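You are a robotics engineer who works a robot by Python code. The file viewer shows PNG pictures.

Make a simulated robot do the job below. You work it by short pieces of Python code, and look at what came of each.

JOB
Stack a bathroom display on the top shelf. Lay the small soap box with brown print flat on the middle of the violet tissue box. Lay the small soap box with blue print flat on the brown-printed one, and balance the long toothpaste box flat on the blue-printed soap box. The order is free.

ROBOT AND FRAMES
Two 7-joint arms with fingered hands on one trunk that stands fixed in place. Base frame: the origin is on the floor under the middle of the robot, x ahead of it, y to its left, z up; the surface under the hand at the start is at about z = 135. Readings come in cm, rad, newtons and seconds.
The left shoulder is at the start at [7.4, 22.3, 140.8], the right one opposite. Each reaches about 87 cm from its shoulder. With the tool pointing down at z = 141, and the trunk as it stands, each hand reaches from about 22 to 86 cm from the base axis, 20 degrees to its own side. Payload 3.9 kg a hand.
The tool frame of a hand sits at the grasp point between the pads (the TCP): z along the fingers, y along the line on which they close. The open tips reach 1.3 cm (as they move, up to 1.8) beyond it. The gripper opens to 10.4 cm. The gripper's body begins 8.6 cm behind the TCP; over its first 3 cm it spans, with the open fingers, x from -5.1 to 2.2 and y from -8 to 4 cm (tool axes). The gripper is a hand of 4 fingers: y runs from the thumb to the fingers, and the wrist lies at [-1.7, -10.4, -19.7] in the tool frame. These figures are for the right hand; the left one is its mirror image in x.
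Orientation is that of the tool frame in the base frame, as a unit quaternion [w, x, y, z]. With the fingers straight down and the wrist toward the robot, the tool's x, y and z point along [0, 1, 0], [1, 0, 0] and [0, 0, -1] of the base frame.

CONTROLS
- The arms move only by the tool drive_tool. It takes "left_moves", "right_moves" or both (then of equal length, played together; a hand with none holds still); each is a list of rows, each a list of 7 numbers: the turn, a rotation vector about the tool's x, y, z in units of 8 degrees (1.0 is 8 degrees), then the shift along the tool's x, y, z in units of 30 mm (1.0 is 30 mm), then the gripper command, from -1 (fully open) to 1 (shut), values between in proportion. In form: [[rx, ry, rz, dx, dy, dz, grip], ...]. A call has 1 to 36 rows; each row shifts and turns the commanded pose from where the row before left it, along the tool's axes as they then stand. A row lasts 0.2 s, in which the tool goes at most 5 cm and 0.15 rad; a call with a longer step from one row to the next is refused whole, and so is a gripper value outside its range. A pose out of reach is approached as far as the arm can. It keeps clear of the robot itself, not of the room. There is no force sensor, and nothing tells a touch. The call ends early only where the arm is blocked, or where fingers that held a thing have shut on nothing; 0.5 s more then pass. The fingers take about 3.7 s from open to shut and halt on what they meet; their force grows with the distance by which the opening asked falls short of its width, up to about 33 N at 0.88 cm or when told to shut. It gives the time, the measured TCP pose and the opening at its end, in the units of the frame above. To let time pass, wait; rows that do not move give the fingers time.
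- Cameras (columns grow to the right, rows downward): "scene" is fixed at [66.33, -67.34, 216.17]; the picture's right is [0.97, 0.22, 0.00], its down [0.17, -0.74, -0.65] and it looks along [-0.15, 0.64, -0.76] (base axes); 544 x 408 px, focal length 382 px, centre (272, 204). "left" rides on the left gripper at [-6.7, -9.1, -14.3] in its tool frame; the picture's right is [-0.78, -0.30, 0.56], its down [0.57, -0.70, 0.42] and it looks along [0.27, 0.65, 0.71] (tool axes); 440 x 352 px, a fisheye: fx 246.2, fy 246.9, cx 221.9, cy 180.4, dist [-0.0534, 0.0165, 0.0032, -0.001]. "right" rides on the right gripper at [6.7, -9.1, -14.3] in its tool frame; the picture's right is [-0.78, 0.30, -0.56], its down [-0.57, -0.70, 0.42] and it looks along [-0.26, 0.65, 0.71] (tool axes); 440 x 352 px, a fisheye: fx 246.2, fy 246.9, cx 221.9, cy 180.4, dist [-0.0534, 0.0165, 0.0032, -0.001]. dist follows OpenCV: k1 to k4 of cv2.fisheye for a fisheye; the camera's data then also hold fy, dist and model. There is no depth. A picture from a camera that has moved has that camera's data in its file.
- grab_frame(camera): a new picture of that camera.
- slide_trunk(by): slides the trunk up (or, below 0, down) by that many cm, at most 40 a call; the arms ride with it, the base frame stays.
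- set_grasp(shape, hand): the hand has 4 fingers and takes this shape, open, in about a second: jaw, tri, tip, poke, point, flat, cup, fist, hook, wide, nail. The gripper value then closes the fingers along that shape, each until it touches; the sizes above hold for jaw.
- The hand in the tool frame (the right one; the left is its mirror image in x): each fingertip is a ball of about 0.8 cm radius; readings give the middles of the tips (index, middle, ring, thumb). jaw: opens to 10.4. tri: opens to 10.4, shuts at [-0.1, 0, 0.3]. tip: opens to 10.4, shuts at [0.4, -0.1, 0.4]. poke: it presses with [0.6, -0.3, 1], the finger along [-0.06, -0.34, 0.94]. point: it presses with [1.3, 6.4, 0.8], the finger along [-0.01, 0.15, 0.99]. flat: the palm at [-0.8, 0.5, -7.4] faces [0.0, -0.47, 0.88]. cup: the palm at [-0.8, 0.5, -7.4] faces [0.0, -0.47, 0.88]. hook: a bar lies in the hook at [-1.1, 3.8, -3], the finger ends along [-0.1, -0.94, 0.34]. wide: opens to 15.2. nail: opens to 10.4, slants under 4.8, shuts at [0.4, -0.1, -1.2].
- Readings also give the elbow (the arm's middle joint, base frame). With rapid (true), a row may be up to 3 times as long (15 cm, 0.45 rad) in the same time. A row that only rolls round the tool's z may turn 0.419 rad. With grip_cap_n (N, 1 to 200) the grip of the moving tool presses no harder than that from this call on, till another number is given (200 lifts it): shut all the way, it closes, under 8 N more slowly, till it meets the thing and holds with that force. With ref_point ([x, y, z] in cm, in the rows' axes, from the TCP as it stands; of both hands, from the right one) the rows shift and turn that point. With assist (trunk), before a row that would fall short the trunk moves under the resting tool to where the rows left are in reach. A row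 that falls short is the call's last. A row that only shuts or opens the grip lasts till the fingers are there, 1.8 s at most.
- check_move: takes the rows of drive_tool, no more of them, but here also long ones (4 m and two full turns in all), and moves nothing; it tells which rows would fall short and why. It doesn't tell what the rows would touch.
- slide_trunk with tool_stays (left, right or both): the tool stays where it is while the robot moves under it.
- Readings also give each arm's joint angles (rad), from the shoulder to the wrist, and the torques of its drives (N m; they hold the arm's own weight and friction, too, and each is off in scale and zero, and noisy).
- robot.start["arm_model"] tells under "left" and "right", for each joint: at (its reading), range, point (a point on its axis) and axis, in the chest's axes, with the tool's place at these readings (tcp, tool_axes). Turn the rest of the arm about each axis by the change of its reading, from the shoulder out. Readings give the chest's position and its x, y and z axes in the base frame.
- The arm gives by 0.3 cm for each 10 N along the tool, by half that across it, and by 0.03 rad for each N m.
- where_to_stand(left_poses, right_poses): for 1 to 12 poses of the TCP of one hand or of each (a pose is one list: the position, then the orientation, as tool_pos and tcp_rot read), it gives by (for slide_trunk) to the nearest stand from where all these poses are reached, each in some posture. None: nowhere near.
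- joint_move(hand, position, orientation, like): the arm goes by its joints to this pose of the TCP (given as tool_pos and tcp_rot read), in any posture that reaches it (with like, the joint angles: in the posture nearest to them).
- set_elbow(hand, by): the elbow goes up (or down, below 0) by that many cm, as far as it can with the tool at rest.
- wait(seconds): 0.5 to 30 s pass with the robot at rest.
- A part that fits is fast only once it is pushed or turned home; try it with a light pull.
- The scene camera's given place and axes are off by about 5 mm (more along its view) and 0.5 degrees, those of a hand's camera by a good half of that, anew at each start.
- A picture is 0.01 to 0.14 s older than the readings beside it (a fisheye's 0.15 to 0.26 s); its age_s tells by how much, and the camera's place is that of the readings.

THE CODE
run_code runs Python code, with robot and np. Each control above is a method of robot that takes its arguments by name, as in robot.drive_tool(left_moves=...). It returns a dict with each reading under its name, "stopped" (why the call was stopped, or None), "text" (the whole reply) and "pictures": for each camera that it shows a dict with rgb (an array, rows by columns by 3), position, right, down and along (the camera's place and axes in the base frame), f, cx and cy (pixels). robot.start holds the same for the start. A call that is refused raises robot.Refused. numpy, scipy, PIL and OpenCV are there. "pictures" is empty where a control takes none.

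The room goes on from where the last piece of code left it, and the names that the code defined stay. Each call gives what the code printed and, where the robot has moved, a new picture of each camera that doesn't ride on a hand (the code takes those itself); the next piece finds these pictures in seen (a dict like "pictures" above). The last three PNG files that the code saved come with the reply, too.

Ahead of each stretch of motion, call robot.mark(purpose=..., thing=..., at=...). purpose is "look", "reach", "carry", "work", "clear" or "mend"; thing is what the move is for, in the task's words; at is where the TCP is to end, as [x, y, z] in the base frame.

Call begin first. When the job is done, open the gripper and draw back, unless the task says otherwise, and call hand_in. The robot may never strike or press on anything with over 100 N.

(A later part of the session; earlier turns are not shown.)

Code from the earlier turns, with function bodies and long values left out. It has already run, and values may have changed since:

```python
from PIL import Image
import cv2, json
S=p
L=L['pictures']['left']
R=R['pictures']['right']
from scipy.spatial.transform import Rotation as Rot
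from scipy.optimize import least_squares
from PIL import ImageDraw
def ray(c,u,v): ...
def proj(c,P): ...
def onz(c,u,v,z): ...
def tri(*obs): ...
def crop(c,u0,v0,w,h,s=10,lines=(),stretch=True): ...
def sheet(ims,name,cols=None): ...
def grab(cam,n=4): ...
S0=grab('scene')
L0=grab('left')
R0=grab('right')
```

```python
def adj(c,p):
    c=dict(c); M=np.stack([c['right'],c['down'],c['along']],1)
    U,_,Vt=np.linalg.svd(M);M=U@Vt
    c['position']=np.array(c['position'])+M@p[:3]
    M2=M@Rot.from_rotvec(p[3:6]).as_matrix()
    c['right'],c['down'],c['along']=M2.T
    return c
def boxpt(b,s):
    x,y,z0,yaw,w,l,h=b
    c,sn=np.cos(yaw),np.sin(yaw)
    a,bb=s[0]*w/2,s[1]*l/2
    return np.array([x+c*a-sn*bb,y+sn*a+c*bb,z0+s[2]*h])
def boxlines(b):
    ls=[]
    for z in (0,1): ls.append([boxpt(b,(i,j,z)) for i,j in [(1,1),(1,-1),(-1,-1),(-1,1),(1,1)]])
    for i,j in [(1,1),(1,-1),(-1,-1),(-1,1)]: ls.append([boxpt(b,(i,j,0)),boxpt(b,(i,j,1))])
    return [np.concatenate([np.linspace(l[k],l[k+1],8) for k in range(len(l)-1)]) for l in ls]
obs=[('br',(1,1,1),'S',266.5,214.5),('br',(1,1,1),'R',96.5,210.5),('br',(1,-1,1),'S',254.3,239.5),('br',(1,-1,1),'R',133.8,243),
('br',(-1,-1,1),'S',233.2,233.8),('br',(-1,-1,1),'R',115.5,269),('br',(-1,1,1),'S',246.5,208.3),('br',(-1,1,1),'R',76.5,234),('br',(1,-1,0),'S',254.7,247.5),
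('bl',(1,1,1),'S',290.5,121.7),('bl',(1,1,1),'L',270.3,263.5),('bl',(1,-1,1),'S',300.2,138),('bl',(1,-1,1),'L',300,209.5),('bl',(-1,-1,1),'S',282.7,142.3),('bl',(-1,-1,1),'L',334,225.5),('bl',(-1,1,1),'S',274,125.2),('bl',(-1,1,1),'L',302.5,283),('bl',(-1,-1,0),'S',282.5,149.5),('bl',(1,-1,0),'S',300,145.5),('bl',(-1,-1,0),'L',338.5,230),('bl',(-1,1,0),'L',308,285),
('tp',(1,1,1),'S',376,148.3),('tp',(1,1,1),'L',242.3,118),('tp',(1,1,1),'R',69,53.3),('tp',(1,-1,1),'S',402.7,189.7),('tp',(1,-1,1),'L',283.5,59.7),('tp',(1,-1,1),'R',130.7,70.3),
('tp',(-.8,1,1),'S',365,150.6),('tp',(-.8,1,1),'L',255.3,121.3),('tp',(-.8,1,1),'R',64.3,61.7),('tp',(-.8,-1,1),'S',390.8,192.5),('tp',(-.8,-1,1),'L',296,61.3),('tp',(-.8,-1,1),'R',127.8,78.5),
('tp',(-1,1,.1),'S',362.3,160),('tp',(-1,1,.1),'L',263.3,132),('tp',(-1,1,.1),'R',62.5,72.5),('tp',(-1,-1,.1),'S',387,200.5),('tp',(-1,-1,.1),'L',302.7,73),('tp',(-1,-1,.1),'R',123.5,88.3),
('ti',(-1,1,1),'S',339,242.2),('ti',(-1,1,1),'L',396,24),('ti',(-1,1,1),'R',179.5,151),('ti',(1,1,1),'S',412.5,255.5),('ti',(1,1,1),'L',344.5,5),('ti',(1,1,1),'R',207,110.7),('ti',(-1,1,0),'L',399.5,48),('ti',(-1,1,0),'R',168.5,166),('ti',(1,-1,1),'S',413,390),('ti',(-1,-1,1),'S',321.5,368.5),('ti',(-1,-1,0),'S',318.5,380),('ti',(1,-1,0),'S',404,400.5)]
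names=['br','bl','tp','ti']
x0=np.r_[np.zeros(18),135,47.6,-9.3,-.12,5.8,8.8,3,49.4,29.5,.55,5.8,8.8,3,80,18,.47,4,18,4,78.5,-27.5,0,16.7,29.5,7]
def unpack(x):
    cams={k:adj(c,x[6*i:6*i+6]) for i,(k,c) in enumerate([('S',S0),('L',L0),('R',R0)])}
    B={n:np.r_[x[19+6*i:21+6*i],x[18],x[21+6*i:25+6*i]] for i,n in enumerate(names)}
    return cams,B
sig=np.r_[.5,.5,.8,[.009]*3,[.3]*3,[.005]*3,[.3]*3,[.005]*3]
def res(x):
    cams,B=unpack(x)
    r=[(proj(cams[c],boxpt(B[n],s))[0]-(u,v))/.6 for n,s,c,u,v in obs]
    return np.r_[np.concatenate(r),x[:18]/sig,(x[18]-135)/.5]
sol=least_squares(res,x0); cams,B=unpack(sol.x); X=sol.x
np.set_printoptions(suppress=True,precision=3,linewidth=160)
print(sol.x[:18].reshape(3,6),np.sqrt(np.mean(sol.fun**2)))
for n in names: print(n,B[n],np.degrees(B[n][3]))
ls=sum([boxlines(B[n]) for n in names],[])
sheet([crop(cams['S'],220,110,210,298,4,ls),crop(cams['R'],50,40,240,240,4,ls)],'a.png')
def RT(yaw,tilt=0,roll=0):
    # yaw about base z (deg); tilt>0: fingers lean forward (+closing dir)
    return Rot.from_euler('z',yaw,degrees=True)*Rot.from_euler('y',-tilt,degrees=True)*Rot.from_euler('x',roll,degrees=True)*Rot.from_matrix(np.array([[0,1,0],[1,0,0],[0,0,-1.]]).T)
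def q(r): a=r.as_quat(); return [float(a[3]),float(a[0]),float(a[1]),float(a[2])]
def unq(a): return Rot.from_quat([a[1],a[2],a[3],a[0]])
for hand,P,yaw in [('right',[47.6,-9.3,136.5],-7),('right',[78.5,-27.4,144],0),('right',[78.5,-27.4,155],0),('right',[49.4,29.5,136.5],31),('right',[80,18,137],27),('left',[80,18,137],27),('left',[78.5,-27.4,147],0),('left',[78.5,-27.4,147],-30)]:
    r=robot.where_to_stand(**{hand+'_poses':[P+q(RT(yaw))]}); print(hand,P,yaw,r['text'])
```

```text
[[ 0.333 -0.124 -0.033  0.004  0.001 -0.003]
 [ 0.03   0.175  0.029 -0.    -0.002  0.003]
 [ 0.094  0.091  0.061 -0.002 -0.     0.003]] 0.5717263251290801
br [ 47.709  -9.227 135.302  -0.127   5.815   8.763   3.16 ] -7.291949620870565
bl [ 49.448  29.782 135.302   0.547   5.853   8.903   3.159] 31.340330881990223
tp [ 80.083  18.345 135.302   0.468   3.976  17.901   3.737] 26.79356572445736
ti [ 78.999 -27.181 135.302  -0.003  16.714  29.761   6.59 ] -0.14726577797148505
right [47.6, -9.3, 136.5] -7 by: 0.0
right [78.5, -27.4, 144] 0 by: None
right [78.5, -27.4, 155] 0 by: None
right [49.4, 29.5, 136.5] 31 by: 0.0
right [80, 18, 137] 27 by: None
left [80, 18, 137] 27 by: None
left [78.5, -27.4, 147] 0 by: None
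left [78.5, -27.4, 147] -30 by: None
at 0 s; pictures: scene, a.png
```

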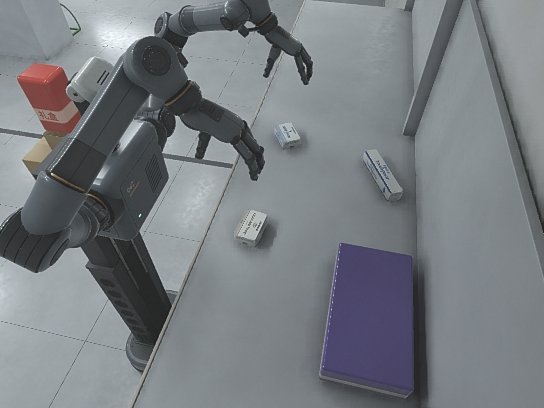

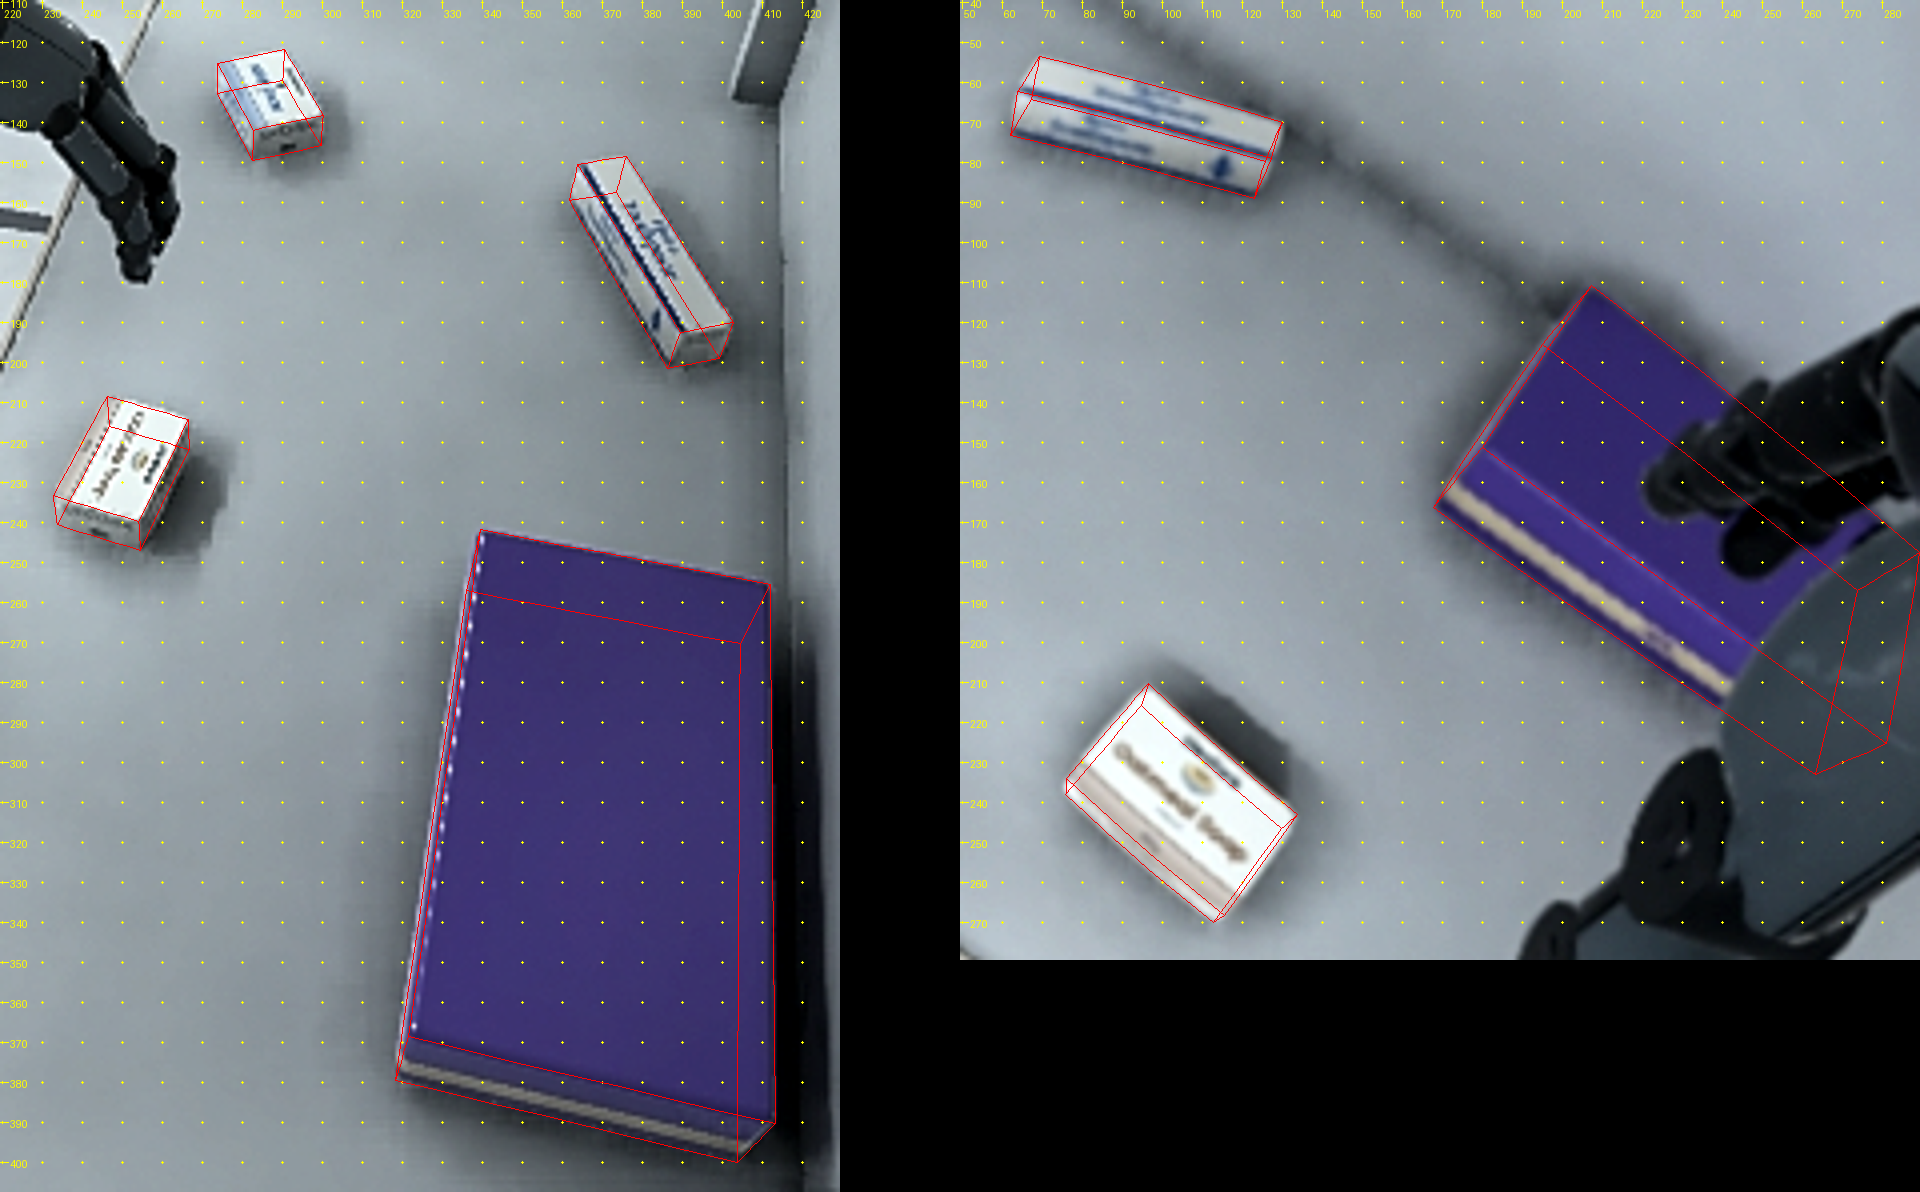

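```python
AM=robot.start['arm_model']
def fk(hand,qq,chest=(0,0,140.74)):
    m=AM[hand]; Rm=np.eye(3); t=np.zeros(3); pts=[]
    for i in range(7):
        p=np.array(m['point'][i]);a=np.array(m['axis'][i]);a/=np.linalg.norm(a)
        pts.append(Rm@p+t+chest)
        Ri=Rot.from_rotvec(a*(qq[i]-m['at'][i])).as_matrix()
        t=Rm@(p-Ri@p)+t; Rm=Rm@Ri
    return Rm@np.array(m['tcp'])+t+chest, Rot.from_matrix(Rm@np.array(m['tool_axes']).T), np.array(pts)
for h in ('left','right'):
    P,r,pts=fk(h,robot.start[h+'_joint angles']);print(P,q(r))
    qq=np.array(robot.start[h+'_joint angles'])
    for e in (0.035,.2,.4,.6,.8):
        qq[3]=e; pts=fk(h,qq)[2]; print(e,np.linalg.norm(pts[5]-pts[1]))
for hand,P,yaw in [('right',[79,-27.2,144.5],0),('right',[79,-27.2,148],0),('right',[79,-27.2,151],0),('right',[79,-27.2,155],0),('left',[80.1,18.3,138.2],27),('left',[80.1,18.3,143],27),('right',[80.1,18.3,138.2],27),('right',[49.4,29.8,138],31),('right',[49.4,29.8,146],31)]:
    print(hand,P,yaw,[(t,robot.where_to_stand(**{hand+'_poses':[P+q(RT(yaw,t))]})['text'][4:]) for t in (0,3,6,9,12,15,20,30,40)])
```

```text
[ 47.701  31.464 156.759] [0.0003184143810958114, 0.7070618813943784, 0.7071515646819101, 0.00024302108943515568]
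0.035 63.479964771754396
0.2 64.06115333888101
0.4 64.18786432791474
0.6 63.680450799369154
0.8 62.54415778712326
[ 45.757 -15.673 165.914] [-0.0010310047331135786, 0.7078092618573483, 0.706402801864445, 0.00025956936989691824]
0.035 63.49121126452325
0.2 64.11053024802219
0.4 64.28239858172101
0.6 63.81854464423579
0.8 62.72374830077253
right [79, -27.2, 144.5] 0 [(0, 'None'), (3, 'None'), (6, 'None'), (9, '0.0'), (12, '0.0'), (15, '0.0'), (20, '0.0'), (30, '0.0'), (40, '0.0')]
right [79, -27.2, 148] 0 [(0, 'None'), (3, 'None'), (6, 'None'), (9, 'None'), (12, '0.0'), (15, '0.0'), (20, '0.0'), (30, '0.0'), (40, '0.0')]
right [79, -27.2, 151] 0 [(0, 'None'), (3, 'None'), (6, 'None'), (9, 'None'), (12, 'None'), (15, '0.0'), (20, '0.0'), (30, '0.0'), (40, '0.0')]
right [79, -27.2, 155] 0 [(0, 'None'), (3, 'None'), (6, 'None'), (9, 'None'), (12, 'None'), (15, 'None'), (20, '0.0'), (30, '0.0'), (40, '0.0')]
left [80.1, 18.3, 138.2] 27 [(0, 'None'), (3, 'None'), (6, 'None'), (9, 'None'), (12, 'None'), (15, '0.0'), (20, '0.0'), (30, '0.0'), (40, '0.0')]
left [80.1, 18.3, 143] 27 [(0, 'None'), (3, 'None'), (6, 'None'), (9, 'None'), (12, 'None'), (15, 'None'), (20, '0.0'), (30, '0.0'), (40, '0.0')]
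right [80.1, 18.3, 138.2] 27 [(0, 'None'), (3, 'None'), (6, 'None'), (9, 'None'), (12, 'None'), (15, 'None'), (20, 'None'), (30, 'None'), (40, 'None')]
right [49.4, 29.8, 138] 31 [(0, '0.0'), (3, '0.0'), (6, '0.0'), (9, '0.0'), (12, '0.0'), (15, '0.0'), (20, '0.0'), (30, '0.0'), (40, '0.0')]
right [49.4, 29.8, 146] 31 [(0, '0.0'), (3, '0.0'), (6, '0.0'), (9, '0.0'), (12, '0.0'), (15, '0.0'), (20, '0.0'), (30, '0.0'), (40, '0.0')]
at 0 s; pictures: scene
```

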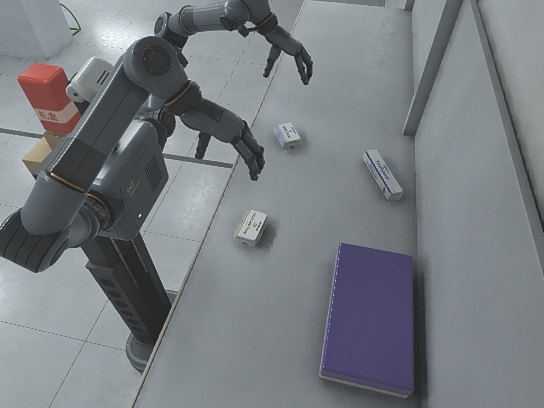

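```python
def ik(hand,P,r,q0,cz=140.74,w=0.02):
    m=AM[hand]; lo,hi=np.array(m['range']).T; lo=lo+.05;hi=hi-.05; lo[3]=.4
    def f(x):
        p,rr,_=fk(hand,x,(0.1,0,cz))
        return np.r_[p-P,(rr*r.inv()).as_rotvec()*30,(x-q0)*w*10]
    s=least_squares(f,np.clip(q0,lo+1e-3,hi-1e-3),bounds=(lo,hi))
    return s.x,np.linalg.norm(s.fun[:6])
def sw(hand,P,r,cz):
    sg=1 if hand=='left' else -1
    W=np.array(P)+r.apply([1.7*sg,-10.4,-19.7]); return np.linalg.norm(W-[7.4,22.3*sg,cz])
for hand,P,yaw in [('right',[79,-27.2,144.5],0),('right',[79,-27.2,148],0),('right',[79,-27.2,151],0),('right',[79,-27.2,155],0),('left',[80.1,18.3,138.2],27),('left',[80.1,18.3,143],27),('right',[80.1,18.3,138.2],27),('right',[49.4,29.8,138],31),('right',[49.4,29.8,146],31)]:
    for cz in (140.8,148.3):
        print(hand,P,yaw,cz,[(t,round(float(sw(hand,P,RT(yaw,t),cz)),1)) for t in (0,3,6,9,12,15,20,30,40)])
def pose(st,hand): return np.array(st[hand+'_tool_pos'],float),unq(st[hand+'_tcp_rot'])
def torows(P0,r0,seq):
    rows=[]
    for P,r,g in seq:
        rows.append([float(v) for v in np.r_[np.degrees((r0.inv()*r).as_rotvec())/8,r0.inv().apply(np.array(P)-P0)/3,g]])
        P0,r0=np.array(P,float),r
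    return rows
st=robot.start
P0,r0=pose(st,'right')
r=robot.check_move(right_moves=torows(P0,r0,[([47.7,-9.2,138],RT(-7,9),-1),([47.7,-9.2,147],RT(-7,9),-1),([76,-27.2,147],RT(0,9),-1),([79,-27.2,144.5],RT(0,9),-1)]))
print(r['text'])
```

```text
right [79, -27.2, 144.5] 0 140.8 [(0, 65.9), (3, 64.7), (6, 63.6), (9, 62.4), (12, 61.3), (15, 60.3), (20, 58.5), (30, 55.4), (40, 52.8)]
right [79, -27.2, 144.5] 0 148.3 [(0, 63.6), (3, 62.5), (6, 61.4), (9, 60.3), (12, 59.2), (15, 58.2), (20, 56.6), (30, 53.8), (40, 51.6)]
right [79, -27.2, 148] 0 140.8 [(0, 67.2), (3, 66.0), (6, 64.9), (9, 63.7), (12, 62.6), (15, 61.5), (20, 59.7), (30, 56.5), (40, 53.7)]
right [79, -27.2, 148] 0 148.3 [(0, 64.5), (3, 63.4), (6, 62.3), (9, 61.2), (12, 60.1), (15, 59.1), (20, 57.4), (30, 54.4), (40, 52.0)]
right [79, -27.2, 151] 0 140.8 [(0, 68.4), (3, 67.3), (6, 66.1), (9, 65.0), (12, 63.8), (15, 62.7), (20, 60.9), (30, 57.6), (40, 54.7)]
right [79, -27.2, 151] 0 148.3 [(0, 65.5), (3, 64.4), (6, 63.2), (9, 62.1), (12, 61.0), (15, 59.9), (20, 58.2), (30, 55.1), (40, 52.6)]
right [79, -27.2, 155] 0 140.8 [(0, 70.3), (3, 69.1), (6, 68.0), (9, 66.8), (12, 65.7), (15, 64.5), (20, 62.7), (30, 59.2), (40, 56.1)]
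right [79, -27.2, 155] 0 148.3 [(0, 67.0), (3, 65.8), (6, 64.7), (9, 63.5), (12, 62.4), (15, 61.3), (20, 59.6), (30, 56.3), (40, 53.6)]
left [80.1, 18.3, 138.2] 27 140.8 [(0, 65.4), (3, 64.4), (6, 63.4), (9, 62.5), (12, 61.6), (15, 60.8), (20, 59.4), (30, 57.0), (40, 55.1)]
left [80.1, 18.3, 138.2] 27 148.3 [(0, 63.8), (3, 62.9), (6, 62.0), (9, 61.1), (12, 60.3), (15, 59.5), (20, 58.3), (30, 56.3), (40, 54.9)]
left [80.1, 18.3, 143] 27 140.8 [(0, 66.8), (3, 65.8), (6, 64.8), (9, 63.9), (12, 62.9), (15, 62.0), (20, 60.6), (30, 58.0), (40, 55.9)]
left [80.1, 18.3, 143] 27 148.3 [(0, 64.7), (3, 63.7), (6, 62.8), (9, 61.9), (12, 61.0), (15, 60.2), (20, 58.9), (30, 56.6), (40, 54.9)]
right [80.1, 18.3, 138.2] 27 140.8 [(0, 74.8), (3, 73.7), (6, 72.6), (9, 71.5), (12, 70.5), (15, 69.5), (20, 67.8), (30, 65.0), (40, 62.9)]
right [80.1, 18.3, 138.2] 27 148.3 [(0, 73.5), (3, 72.4), (6, 71.3), (9, 70.3), (12, 69.3), (15, 68.4), (20, 66.9), (30, 64.4), (40, 62.6)]
right [49.4, 29.8, 138] 31 140.8 [(0, 59.1), (3, 58.0), (6, 57.0), (9, 55.9), (12, 54.9), (15, 54.0), (20, 52.4), (30, 49.7), (40, 47.6)]
right [49.4, 29.8, 138] 31 148.3 [(0, 57.4), (3, 56.4), (6, 55.4), (9, 54.4), (12, 53.5), (15, 52.6), (20, 51.2), (30, 48.9), (40, 47.3)]
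right [49.4, 29.8, 146] 31 140.8 [(0, 61.8), (3, 60.7), (6, 59.7), (9, 58.6), (12, 57.5), (15, 56.5), (20, 54.8), (30, 51.8), (40, 49.2)]
right [49.4, 29.8, 146] 31 148.3 [(0, 59.2), (3, 58.2), (6, 57.1), (9, 56.1), (12, 55.1), (15, 54.1), (20, 52.5), (30, 49.8), (40, 47.7)]
every row is in reach
right fingertips at the last pose, as now bent (base frame): [[84.8, -26.1, 145.1], [84.9, -28.4, 145.1], [84.7, -30.8, 145.4], [73.0, -27.3, 143.5]]
at 0 s; pictures: scene
```

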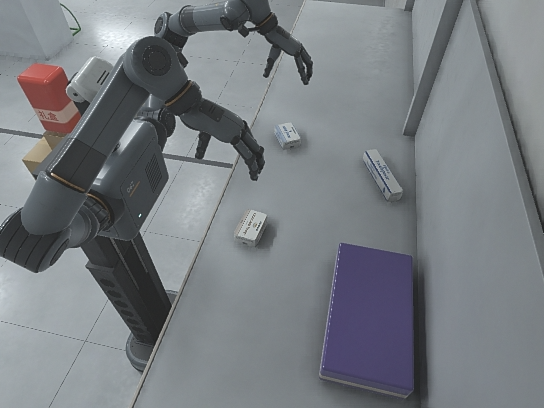

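```python
from scipy.spatial.transform import Slerp
def gcmd(gap): return float(np.clip(1-gap/5.2,-1,1))
G={'left':-1.,'right':-1.}
def path(P0,r0,g0,wps,vmax=4.0,acc=1.2,vend=0.5,blend=5.0):
    # wps: [(P,r,g)], corners rounded, trapezoid speed; returns list of (P,r,g)
    V=[np.r_[P0,0,0,0,g0]]+[np.r_[P,(r0.inv()*r).as_rotvec(),g] for P,r,g in wps]
    def dist(a,b): return max(np.linalg.norm(a[:3]-b[:3]),np.linalg.norm(a[3:6]-b[3:6])*vmax/0.12,1e-6)
    D=[V[0]]
    for i in range(1,len(V)-1):
        d0,d1=dist(V[i-1],V[i]),dist(V[i],V[i+1])
        a=V[i]+(V[i-1]-V[i])*min(blend/d0,.5); b=V[i]+(V[i+1]-V[i])*min(blend/d1,.5)
        for t in np.linspace(0,1,15): D.append((1-t)**2*a+2*t*(1-t)*V[i]+t*t*b)
    D.append(V[-1]); D=np.array(D)
    s=np.r_[0,np.cumsum([dist(D[i],D[i+1]) for i in range(len(D)-1)])]; Ltot=s[-1]
    n=1
    while True:
        v=np.array([min(vmax,acc*(k+.7),vend+acc*.8*(n-1-k)) for k in range(n)])
        if v.sum()>=Ltot: break
        n+=1
    ss=np.cumsum(v)*Ltot/v.sum(); out=[]
    for x in ss:
        w=np.array([np.interp(x,s,D[:,j]) for j in range(7)])
        out.append((w[:3],r0*Rot.from_rotvec(w[3:6]),float(np.clip(w[6],-1,1))))
    return out
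def rep(hand):
    P,r=pose(st,hand)
    print('t',st['time'],'stopped',st['stopped'],'pos',P,'gap',st[hand+'_finger_gap'],'ytr',(r*RT(0).inv()).as_euler('ZYX',degrees=True))
    print(' joints',st[hand+'_joint angles'],'elbow',st[hand+'_elbow'],'chest',st['chest position'])
    print(' torq',st[hand+'_joint torques'])
    print(' tips',st[hand+'_fingertips'],'base',(P+r.apply(st[hand+'_fingertips'])).round(2).tolist())
def go(hand,wps,dry=False,cap=None,**kw):
    global st
    P0,r0=pose(st,hand)
    seq=path(P0,r0,G[hand],wps,**kw); rows=torows(P0,r0,seq)
    c=robot.check_move(**{hand+'_moves':rows})
    if dry or not c['text'].startswith('every row is in reach'):
        print(len(rows),c['text']); return False
    a={hand+'_moves':rows}
    if cap: a['grip_cap_n']=cap
    st=robot.drive_tool(**a); G[hand]=seq[-1][2]; print(len(rows),'rows'); rep(hand); return st['stopped'] is None
def grip(hand,g,cap=None,n=1):
    global st
    a={hand+'_moves':[[0,0,0,0,0,0,g]]*n}
    if cap: a['grip_cap_n']=cap
    st=robot.drive_tool(**a); G[hand]=g; rep(hand)
CI={'scene':0,'left':1,'right':2}
def cam(name,n=4):
    c=grab(name,n); return c,adj(c,X[6*CI[name]:6*CI[name]+6])
def fl(P): return [round(float(v),2) for v in P]
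rb=RT(np.degrees(B['br'][3]),8)
Pb=np.r_[B['br'][:2],137.9]+rb.apply([.5,0,0])-[.12,0,0]
pre=Pb+[0,0,6]
robot.mark(purpose='reach',thing='small soap box with brown print',at=fl(Pb))
st=robot.slide_trunk(by=7.5,tool_stays='both'); print(st['text'])
if go('right',[(pre+[0,0,3],rb,gcmd(8.6)),(pre,rb,gcmd(8.4))]):
    R1,c=cam('right'); S1,cs=cam('scene')
    ls=sum([boxlines(B[n]) for n in names],[])
    crop(c,0,0,440,352,3,ls).save('a.png')
```

```text
time: 1.6
left_tool_pos: [47.74, 31.46, 156.72]
left_tcp_rot: [0.0, 0.708, 0.706, 0.0]
left_finger_gap: 10.35
left_shape: jaw
left_fingertips: [[-1.15, 5.89, 0.34], [1.17, 5.91, 0.36], [3.57, 6.07, 0.04], [0.06, -6.03, 0.1]]
left_joint angles: [0.269, 1.984, 0.393, 2.075, 1.866, -1.391, 0.705]
left_joint torques: [8.31, 8.93, 7.39, -4.36, -1.06, 0.65, 0.01]
left_elbow: [8.79, 48.13, 161.52]
right_tool_pos: [45.75, -15.45, 165.76]
right_tcp_rot: [-0.001, 0.706, 0.708, 0.001]
right_finger_gap: 10.4
right_shape: jaw
right_fingertips: [[1.16, 5.91, 0.28], [-1.11, 6.0, 0.39], [-3.49, 6.06, 0.09], [0.0, -6.0, 0.11]]
right_joint angles: [2.363, 1.484, -1.398, 2.025, 1.897, -1.623, 1.073]
right_joint torques: [10.04, -2.4, 6.97, -3.1, -1.25, 0.18, -0.07]
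right_elbow: [17.74, -42.81, 168.77]
trunk travel left (down, up): [-93.5, 0.5]
chest position: [0.09, -0.01, 148.27]
chest axes: [[1.0, 0.0, -0.0001], [0.0, 1.0, -0.0001], [0.0001, 0.0001, 1.0]]
10 rows
t 4.3 stopped None pos [ 47.67  -9.11 144.13] gap 8.49 ytr [-7.293 -7.821 -0.315]
 joints [1.541, 1.288, -1.093, 2.51, 1.157, -1.644, 1.674] elbow [27.19, -42.87, 157.76] chest [0.09, 0.06, 148.18]
 torq [13.55, 1.06, 7.87, -0.66, -1.32, -0.16, -0.01]
 tips [[1.1, 4.99, 0.44], [-1.13, 5.06, 0.46], [-3.45, 4.94, 0.0], [0.0, -5.09, 0.32]] base [[52.77, -8.66, 144.37], [52.56, -10.88, 144.37], [52.08, -13.15, 144.82], [42.71, -8.48, 143.12]]
at 4 s; pictures: scene, a.png
```

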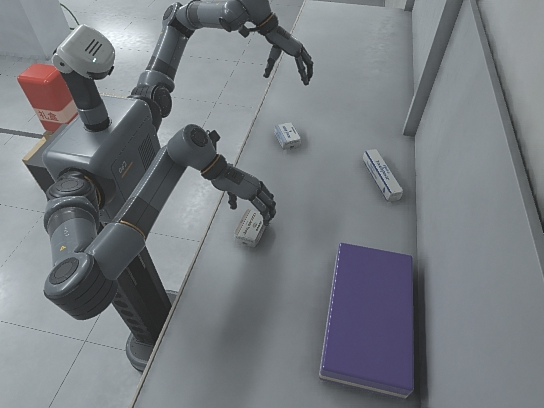

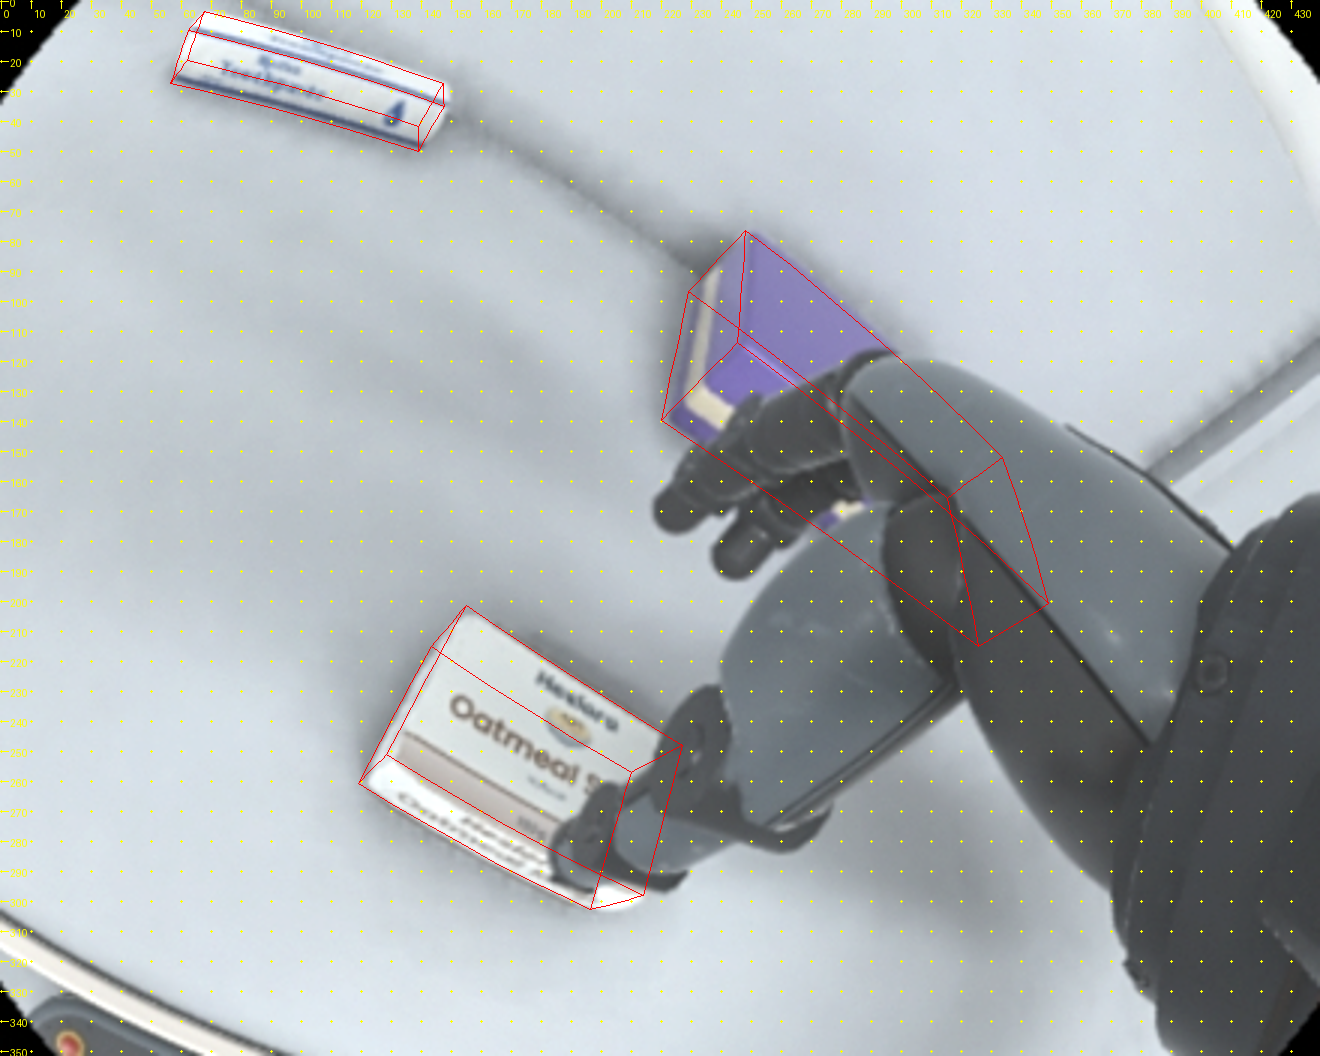

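```python
P0,r0=pose(st,'right')
print(sw('right',P0,r0,148.2))
qq=np.array(st['right_joint angles']); pts=fk('right',qq,(0.1,0,148.2))[2]; print(pts,np.linalg.norm(pts[5]-pts[1]))
for t in (8,6,4,2):
    r=RT(-7.3,t)
    print(t,sw('right',Pb,r,148.2),robot.check_move(right_moves=torows(P0,r0,[(Pb,r,-.6)]))['text'])
    for cz in (148.2,146,144,142): print('  ',cz,ik('right',Pb,r,qq,cz,w=.003))
```

```text
33.348573773047065
[[  7.08  -15.36  148.21 ]
 [  9.135 -21.722 150.112]
 [ 13.909 -28.682 152.117]
 [ 27.28  -43.154 157.611]
 [ 30.081 -32.225 158.405]
 [ 34.508  -8.952 162.155]
 [ 38.356  -9.459 158.258]] 30.852582438309337
8 31.274383871824398 every row is in reach
right fingertips at the last pose, as now bent (base frame): [[52.7, -8.1, 138.2], [52.4, -10.3, 138.2], [52.1, -12.6, 138.5], [42.7, -7.9, 136.8]]
   148.2 (array([ 0.927,  0.873, -0.777,  2.463,  0.646, -1.957,  1.447]), np.float64(0.793049816298806))
   146 (array([ 1.017,  0.92 , -0.764,  2.463,  0.764, -1.957,  1.483]), np.float64(0.751979727238131))
   144 (array([ 1.089,  0.957, -0.747,  2.463,  0.859, -1.957,  1.507]), np.float64(0.5406499651093946))
   142 (array([ 1.152,  0.99 , -0.729,  2.463,  0.943, -1.957,  1.524]), np.float64(0.18587564174783167))
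6 31.90148236228417 every row is in reach
right fingertips at the last pose, as now bent (base frame): [[52.7, -8.1, 138.0], [52.4, -10.3, 138.0], [52.1, -12.6, 138.4], [42.6, -7.9, 137.0]]
   148.2 (array([ 0.94 ,  0.888, -0.765,  2.463,  0.707, -1.957,  1.46 ]), np.float64(0.44965154118264644))
   146 (array([ 1.024,  0.931, -0.749,  2.463,  0.817, -1.957,  1.492]), np.float64(0.3569426741776821))
   144 (array([ 1.091,  0.966, -0.732,  2.463,  0.906, -1.957,  1.513]), np.float64(0.1105757911601954))
   142 (array([ 1.246,  1.088, -0.795,  2.463,  1.061, -1.868,  1.574]), np.float64(0.00037367137377049086))
4 32.5413736032136 every row is in reach
right fingertips at the last pose, as now bent (base frame): [[52.7, -8.1, 137.8], [52.4, -10.3, 137.8], [52.1, -12.6, 138.2], [42.6, -7.9, 137.2]]
   148.2 (array([ 0.949,  0.9  , -0.751,  2.463,  0.762, -1.957,  1.471]), np.float64(0.07776655561059814))
   146 (array([ 1.043,  0.958, -0.746,  2.463,  0.882, -1.942,  1.51 ]), np.float64(0.0004396662886542919))
   144 (array([ 1.205,  1.082, -0.814,  2.463,  1.042, -1.851,  1.576]), np.float64(0.0003787850514350684))
   142 (array([ 1.511,  1.255, -1.035,  2.463,  1.23 , -1.668,  1.642]), np.float64(6.402225185769109e-05))
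2 33.192560967119874 every row is in reach
right fingertips at the last pose, as now bent (base frame): [[52.7, -8.1, 137.6], [52.4, -10.3, 137.6], [52.1, -12.6, 138.0], [42.6, -7.9, 137.4]]
   148.2 (array([ 1.04 ,  0.998, -0.805,  2.463,  0.893, -1.878,  1.537]), np.float64(0.0004221266080745319))
   146 (array([ 1.197,  1.102, -0.863,  2.463,  1.043, -1.805,  1.59 ]), np.float64(0.0003583572790501791))
   144 (array([ 1.465,  1.243, -1.047,  2.463,  1.208, -1.656,  1.645]), np.float64(8.884454821474218e-05))
   142 (array([ 1.551,  1.266, -1.063,  2.443,  1.284, -1.644,  1.633]), np.float64(8.655874657877771e-06))
at 4 s; pictures: scene
```

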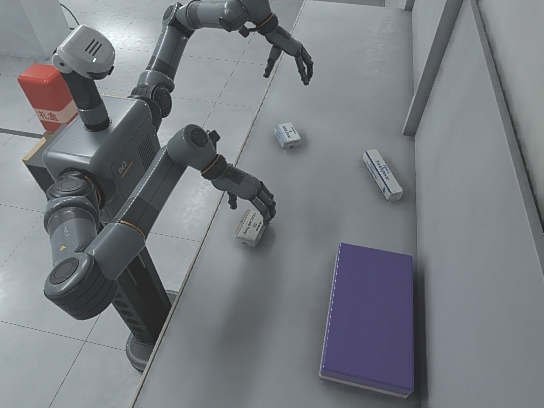

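```python
rb=RT(-7.3,6)
Pb=np.r_[B['br'][:2],137.8]+rb.apply([.5,0,0])-[.12,0,0]
robot.mark(purpose='reach',thing='small soap box with brown print',at=fl(Pb))
print(Pb)
go('right',[(Pb,rb,G['right'])],vmax=1.6,acc=.8,vend=.4)
R2,c=cam('right'); S2,cs=cam('scene')
sheet([crop(c,110,130,200,200,5,boxlines(B['br'])),crop(cs,205,170,90,90,10,boxlines(B['br']))],'a.png')
```

```text
[ 47.653  -8.731 137.8  ]
6 rows
t 6.0 stopped None pos [ 47.66  -8.62 137.65] gap 8.5 ytr [-7.406 -5.912  0.302]
 joints [1.126, 1.089, -0.93, 2.51, 0.859, -1.791, 1.62] elbow [29.48, -42.24, 147.31] chest [0.06, 0.1, 148.16]
 torq [13.97, 2.58, 8.81, 1.88, -1.25, -0.09, -0.08]
 tips [[1.1, 4.99, 0.44], [-1.13, 5.06, 0.46], [-3.45, 4.94, 0.0], [0.0, -5.09, 0.32]] base [[52.77, -8.17, 137.73], [52.55, -10.39, 137.71], [52.09, -12.67, 138.14], [42.67, -7.97, 136.81]]
at 6 s; pictures: scene, a.png
```

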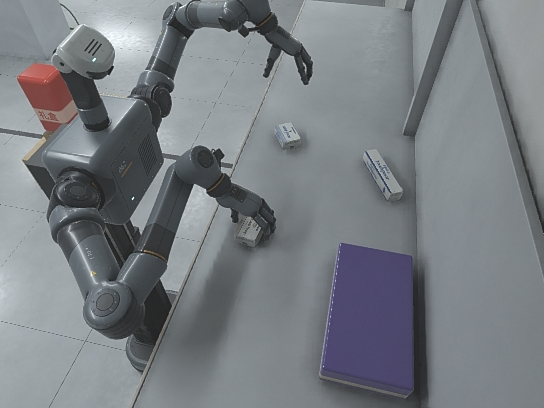

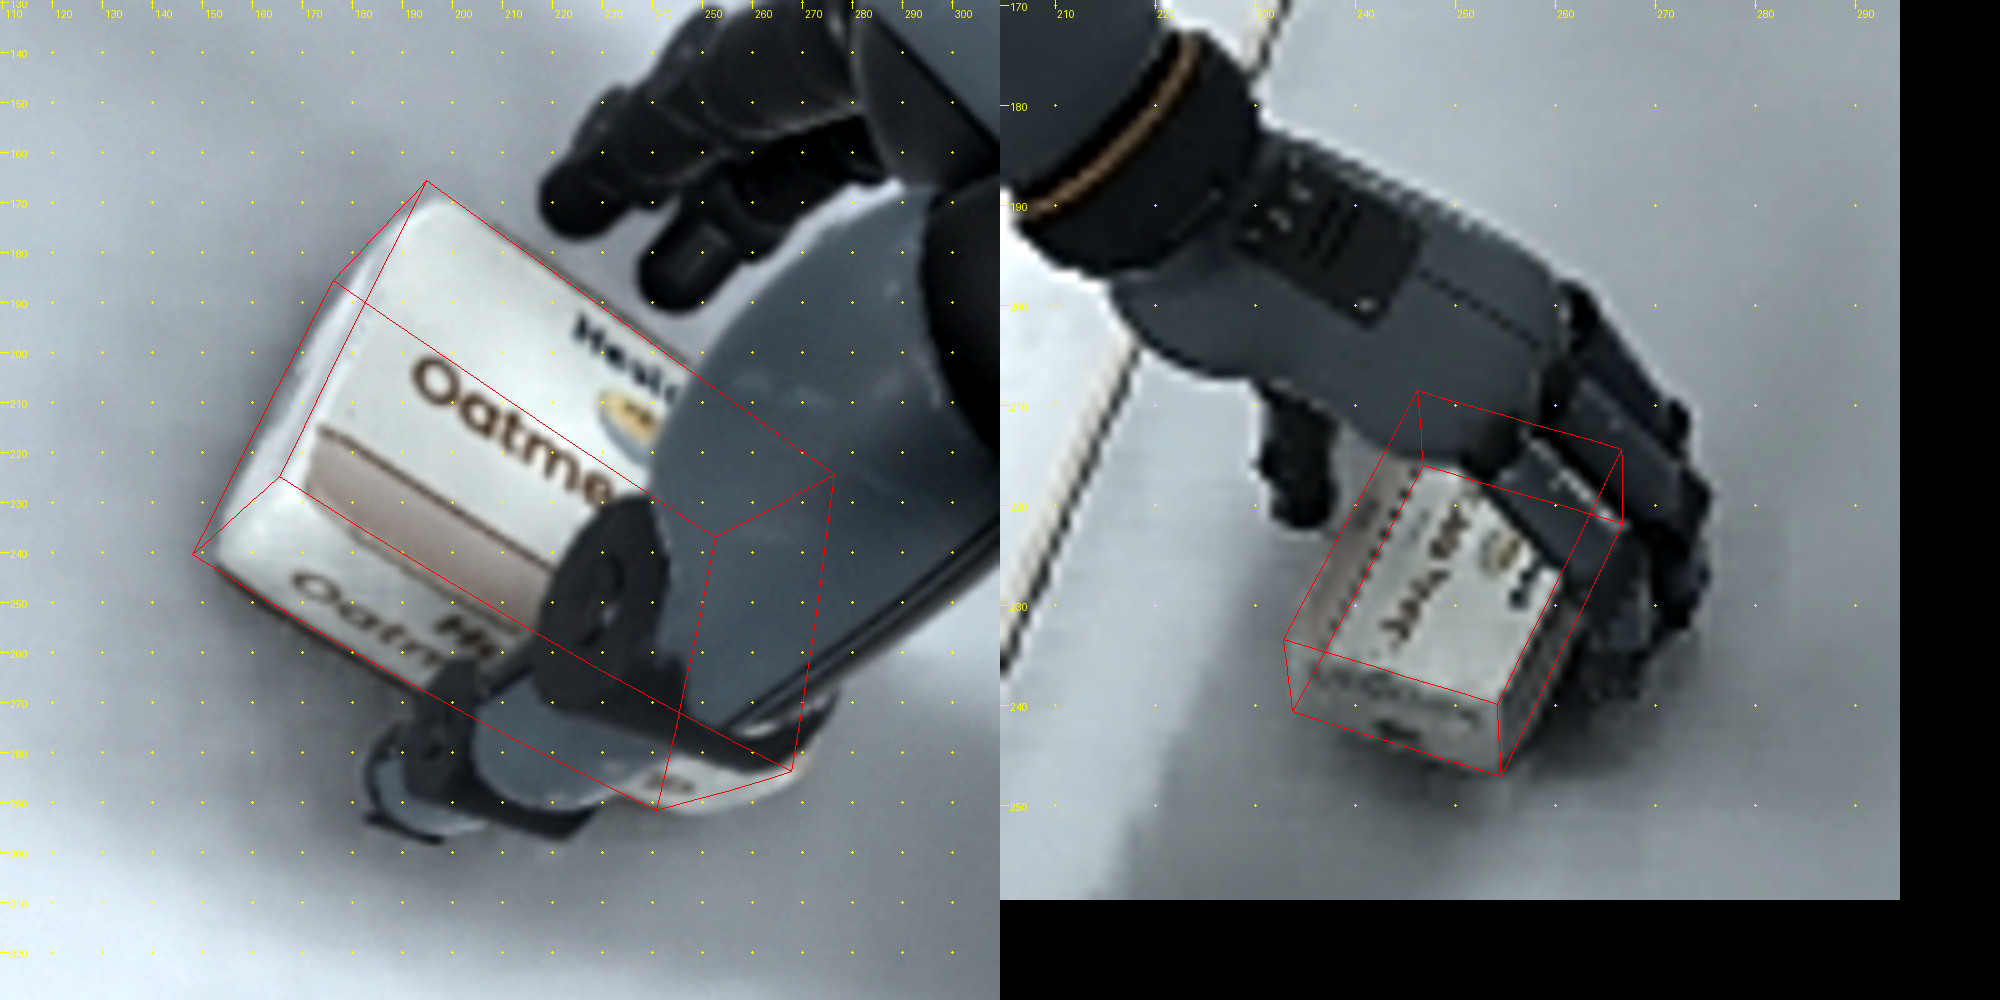

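```python
P0,r0=pose(st,'right')
rows=torows(P0,r0,[(P0+[0,0,-.2],r0,gcmd(7.8))])+[[0,0,0,0,0,0,1]]
st=robot.drive_tool(right_moves=rows,grip_cap_n=10); G['right']=1.; rep('right')
R3,c=cam('right'); S3,cs=cam('scene')
sheet([crop(c,110,130,200,200,5,boxlines(B['br'])),crop(cs,205,170,90,90,10,boxlines(B['br']))],'a.png')
```

```text
t 8.1 stopped None pos [ 47.58  -8.55 137.49] gap 5.7 ytr [-7.406 -5.912  0.302]
 joints [1.122, 1.089, -0.935, 2.51, 0.855, -1.789, 1.621] elbow [29.62, -42.16, 147.31] chest [-0.06, 0.06, 148.29]
 torq [14.26, 1.99, 8.76, 1.94, -1.23, -0.2, -0.11]
 tips [[0.93, 3.17, 0.39], [-1.11, 3.28, 0.39], [-3.22, 3.39, 0.07], [0.0, -4.19, 0.3]] base [[50.87, -8.04, 137.43], [50.71, -10.07, 137.43], [50.52, -12.18, 137.75], [43.48, -8.02, 136.76]]
at 8 s; pictures: scene, a.png
```

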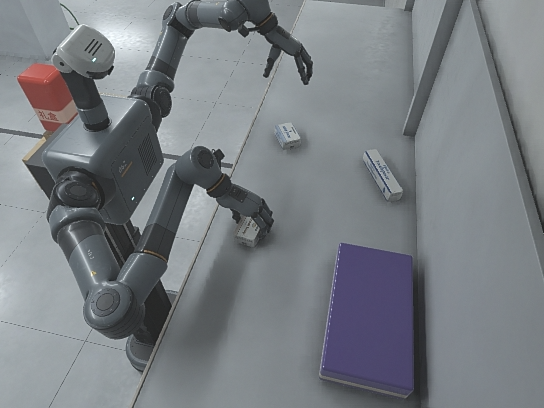

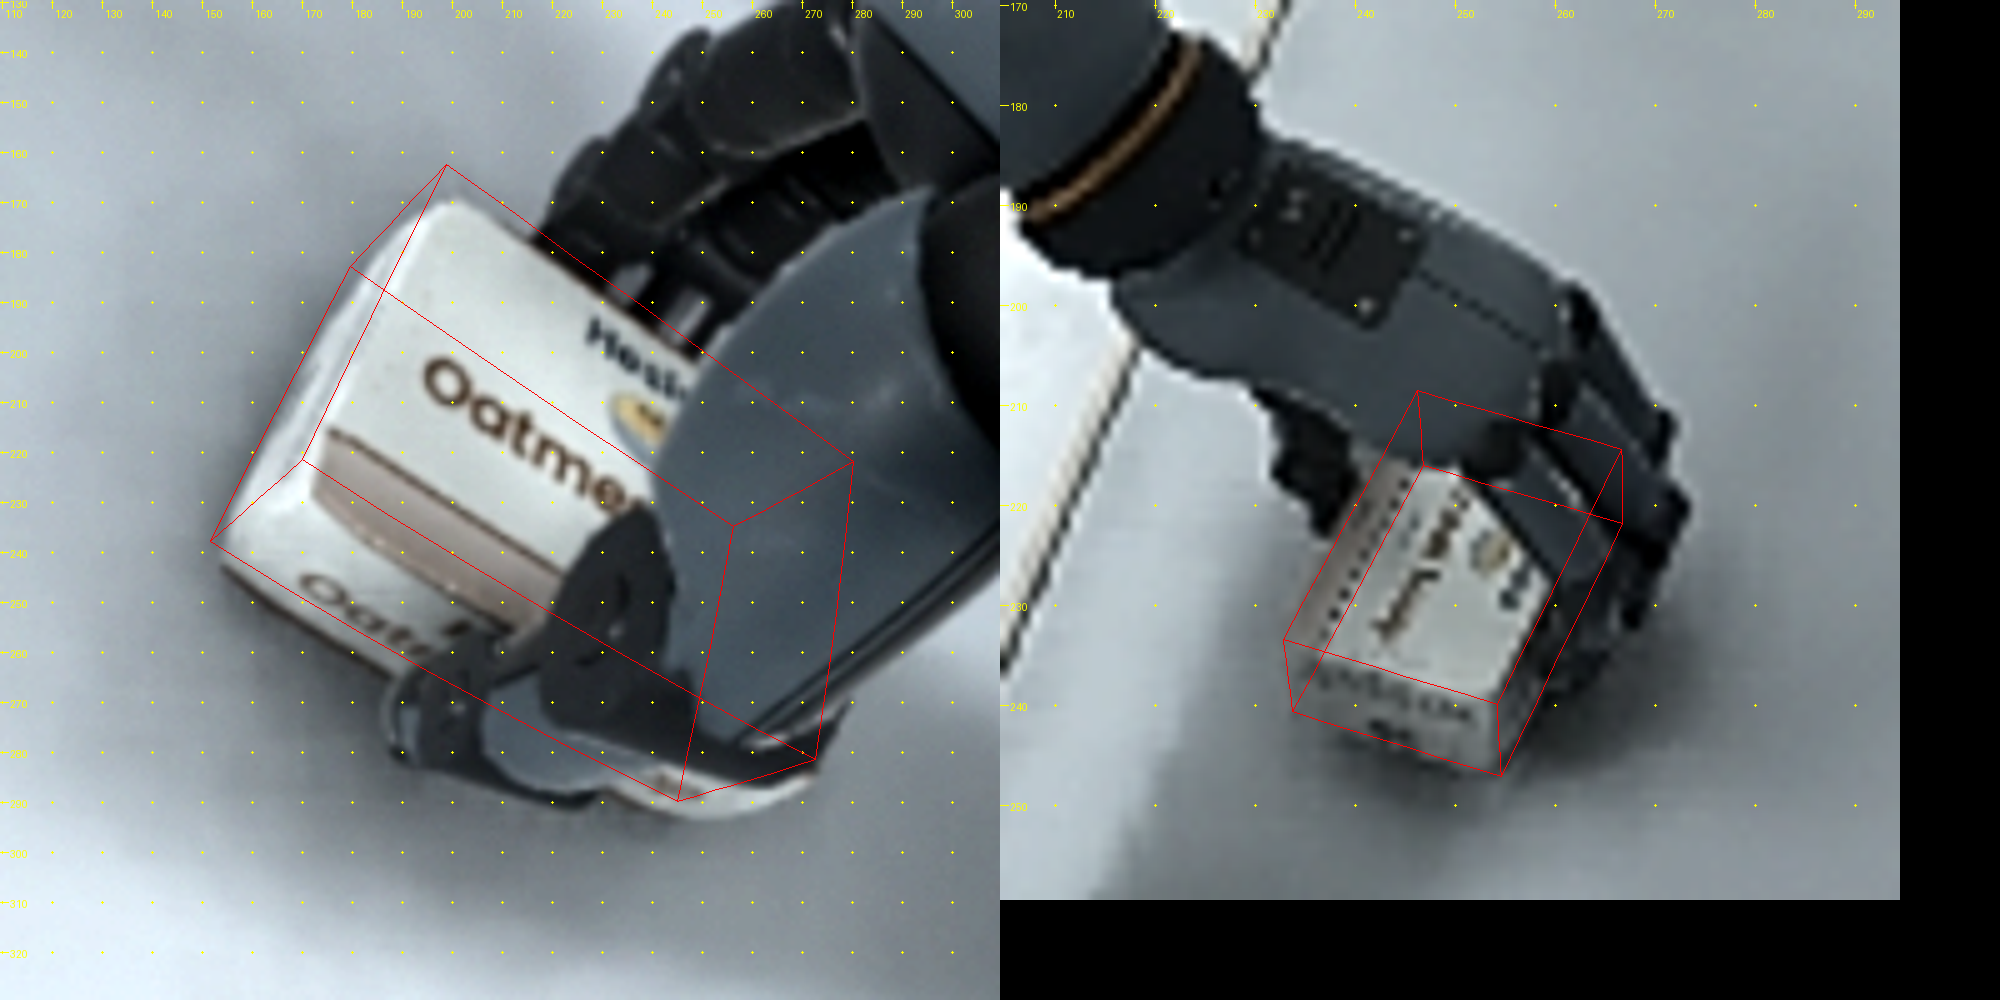

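```python
Pg,rg=pose(st,'right')
held=B['br'].copy(); held[0]-=.35
heldl=[rg.inv().apply(l-Pg) for l in boxlines(held)]
rp=Rot.from_euler('z',7.3,degrees=True)*rg
Pp=np.array([79.2,-26.6,144.1])
robot.mark(purpose='carry',thing='small soap box with brown print',at=fl(Pp))
if go('right',[(Pg+[1.0,0,9.5],rg,1),(Pp+[-5,2,3.6],rp,1),(Pp+[0,0,1.8],rp,1)],blend=6):
    R4,c=cam('right'); S4,cs=cam('scene')
    P,r=pose(st,'right'); ls=boxlines(B['ti'])+[P+r.apply(l) for l in heldl]
    sheet([crop(c,0,0,440,352,3,ls),crop(cs,290,220,150,188,5,ls)],'a.png')
```

```text
15 rows
t 10.1 stopped stopped in row 8 (right hand): the held thing left the tool; the commanded pose is now the measured one pos [ 61.78 -16.7  147.53] gap 2.97 ytr [-3.925 -5.898  0.608]
 joints [1.255, 1.161, -0.789, 2.004, 1.066, -1.548, 1.103] elbow [29.07, -42.69, 151.5] chest [0.14, -0.06, 148.28]
 torq [16.3, 4.01, 9.9, 1.56, -1.32, 0.33, 0.0]
 tips [[0.87, 1.93, 0.35], [-1.13, 2.17, 0.45], [-3.14, 2.79, 0.01], [-0.06, -2.36, 0.28]] base [[63.79, -15.96, 147.39], [63.9, -17.97, 147.29], [64.34, -20.02, 147.77], [59.46, -16.6, 147.01]]
at 10 s; pictures: scene
```

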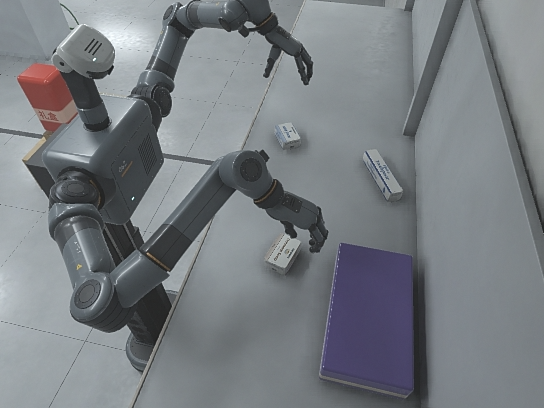

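```python
R4,c=cam('right'); S4,cs=cam('scene')
sheet([crop(c,0,0,440,352,3),crop(cs,250,220,70,70,10)],'a.png')
crop(c,90,230,140,122,8).save('b.png')
r_=robot.grab_frame(camera='right'); print(r_['text'])
```

```text
taken
at 11 s; pictures: b.png
```

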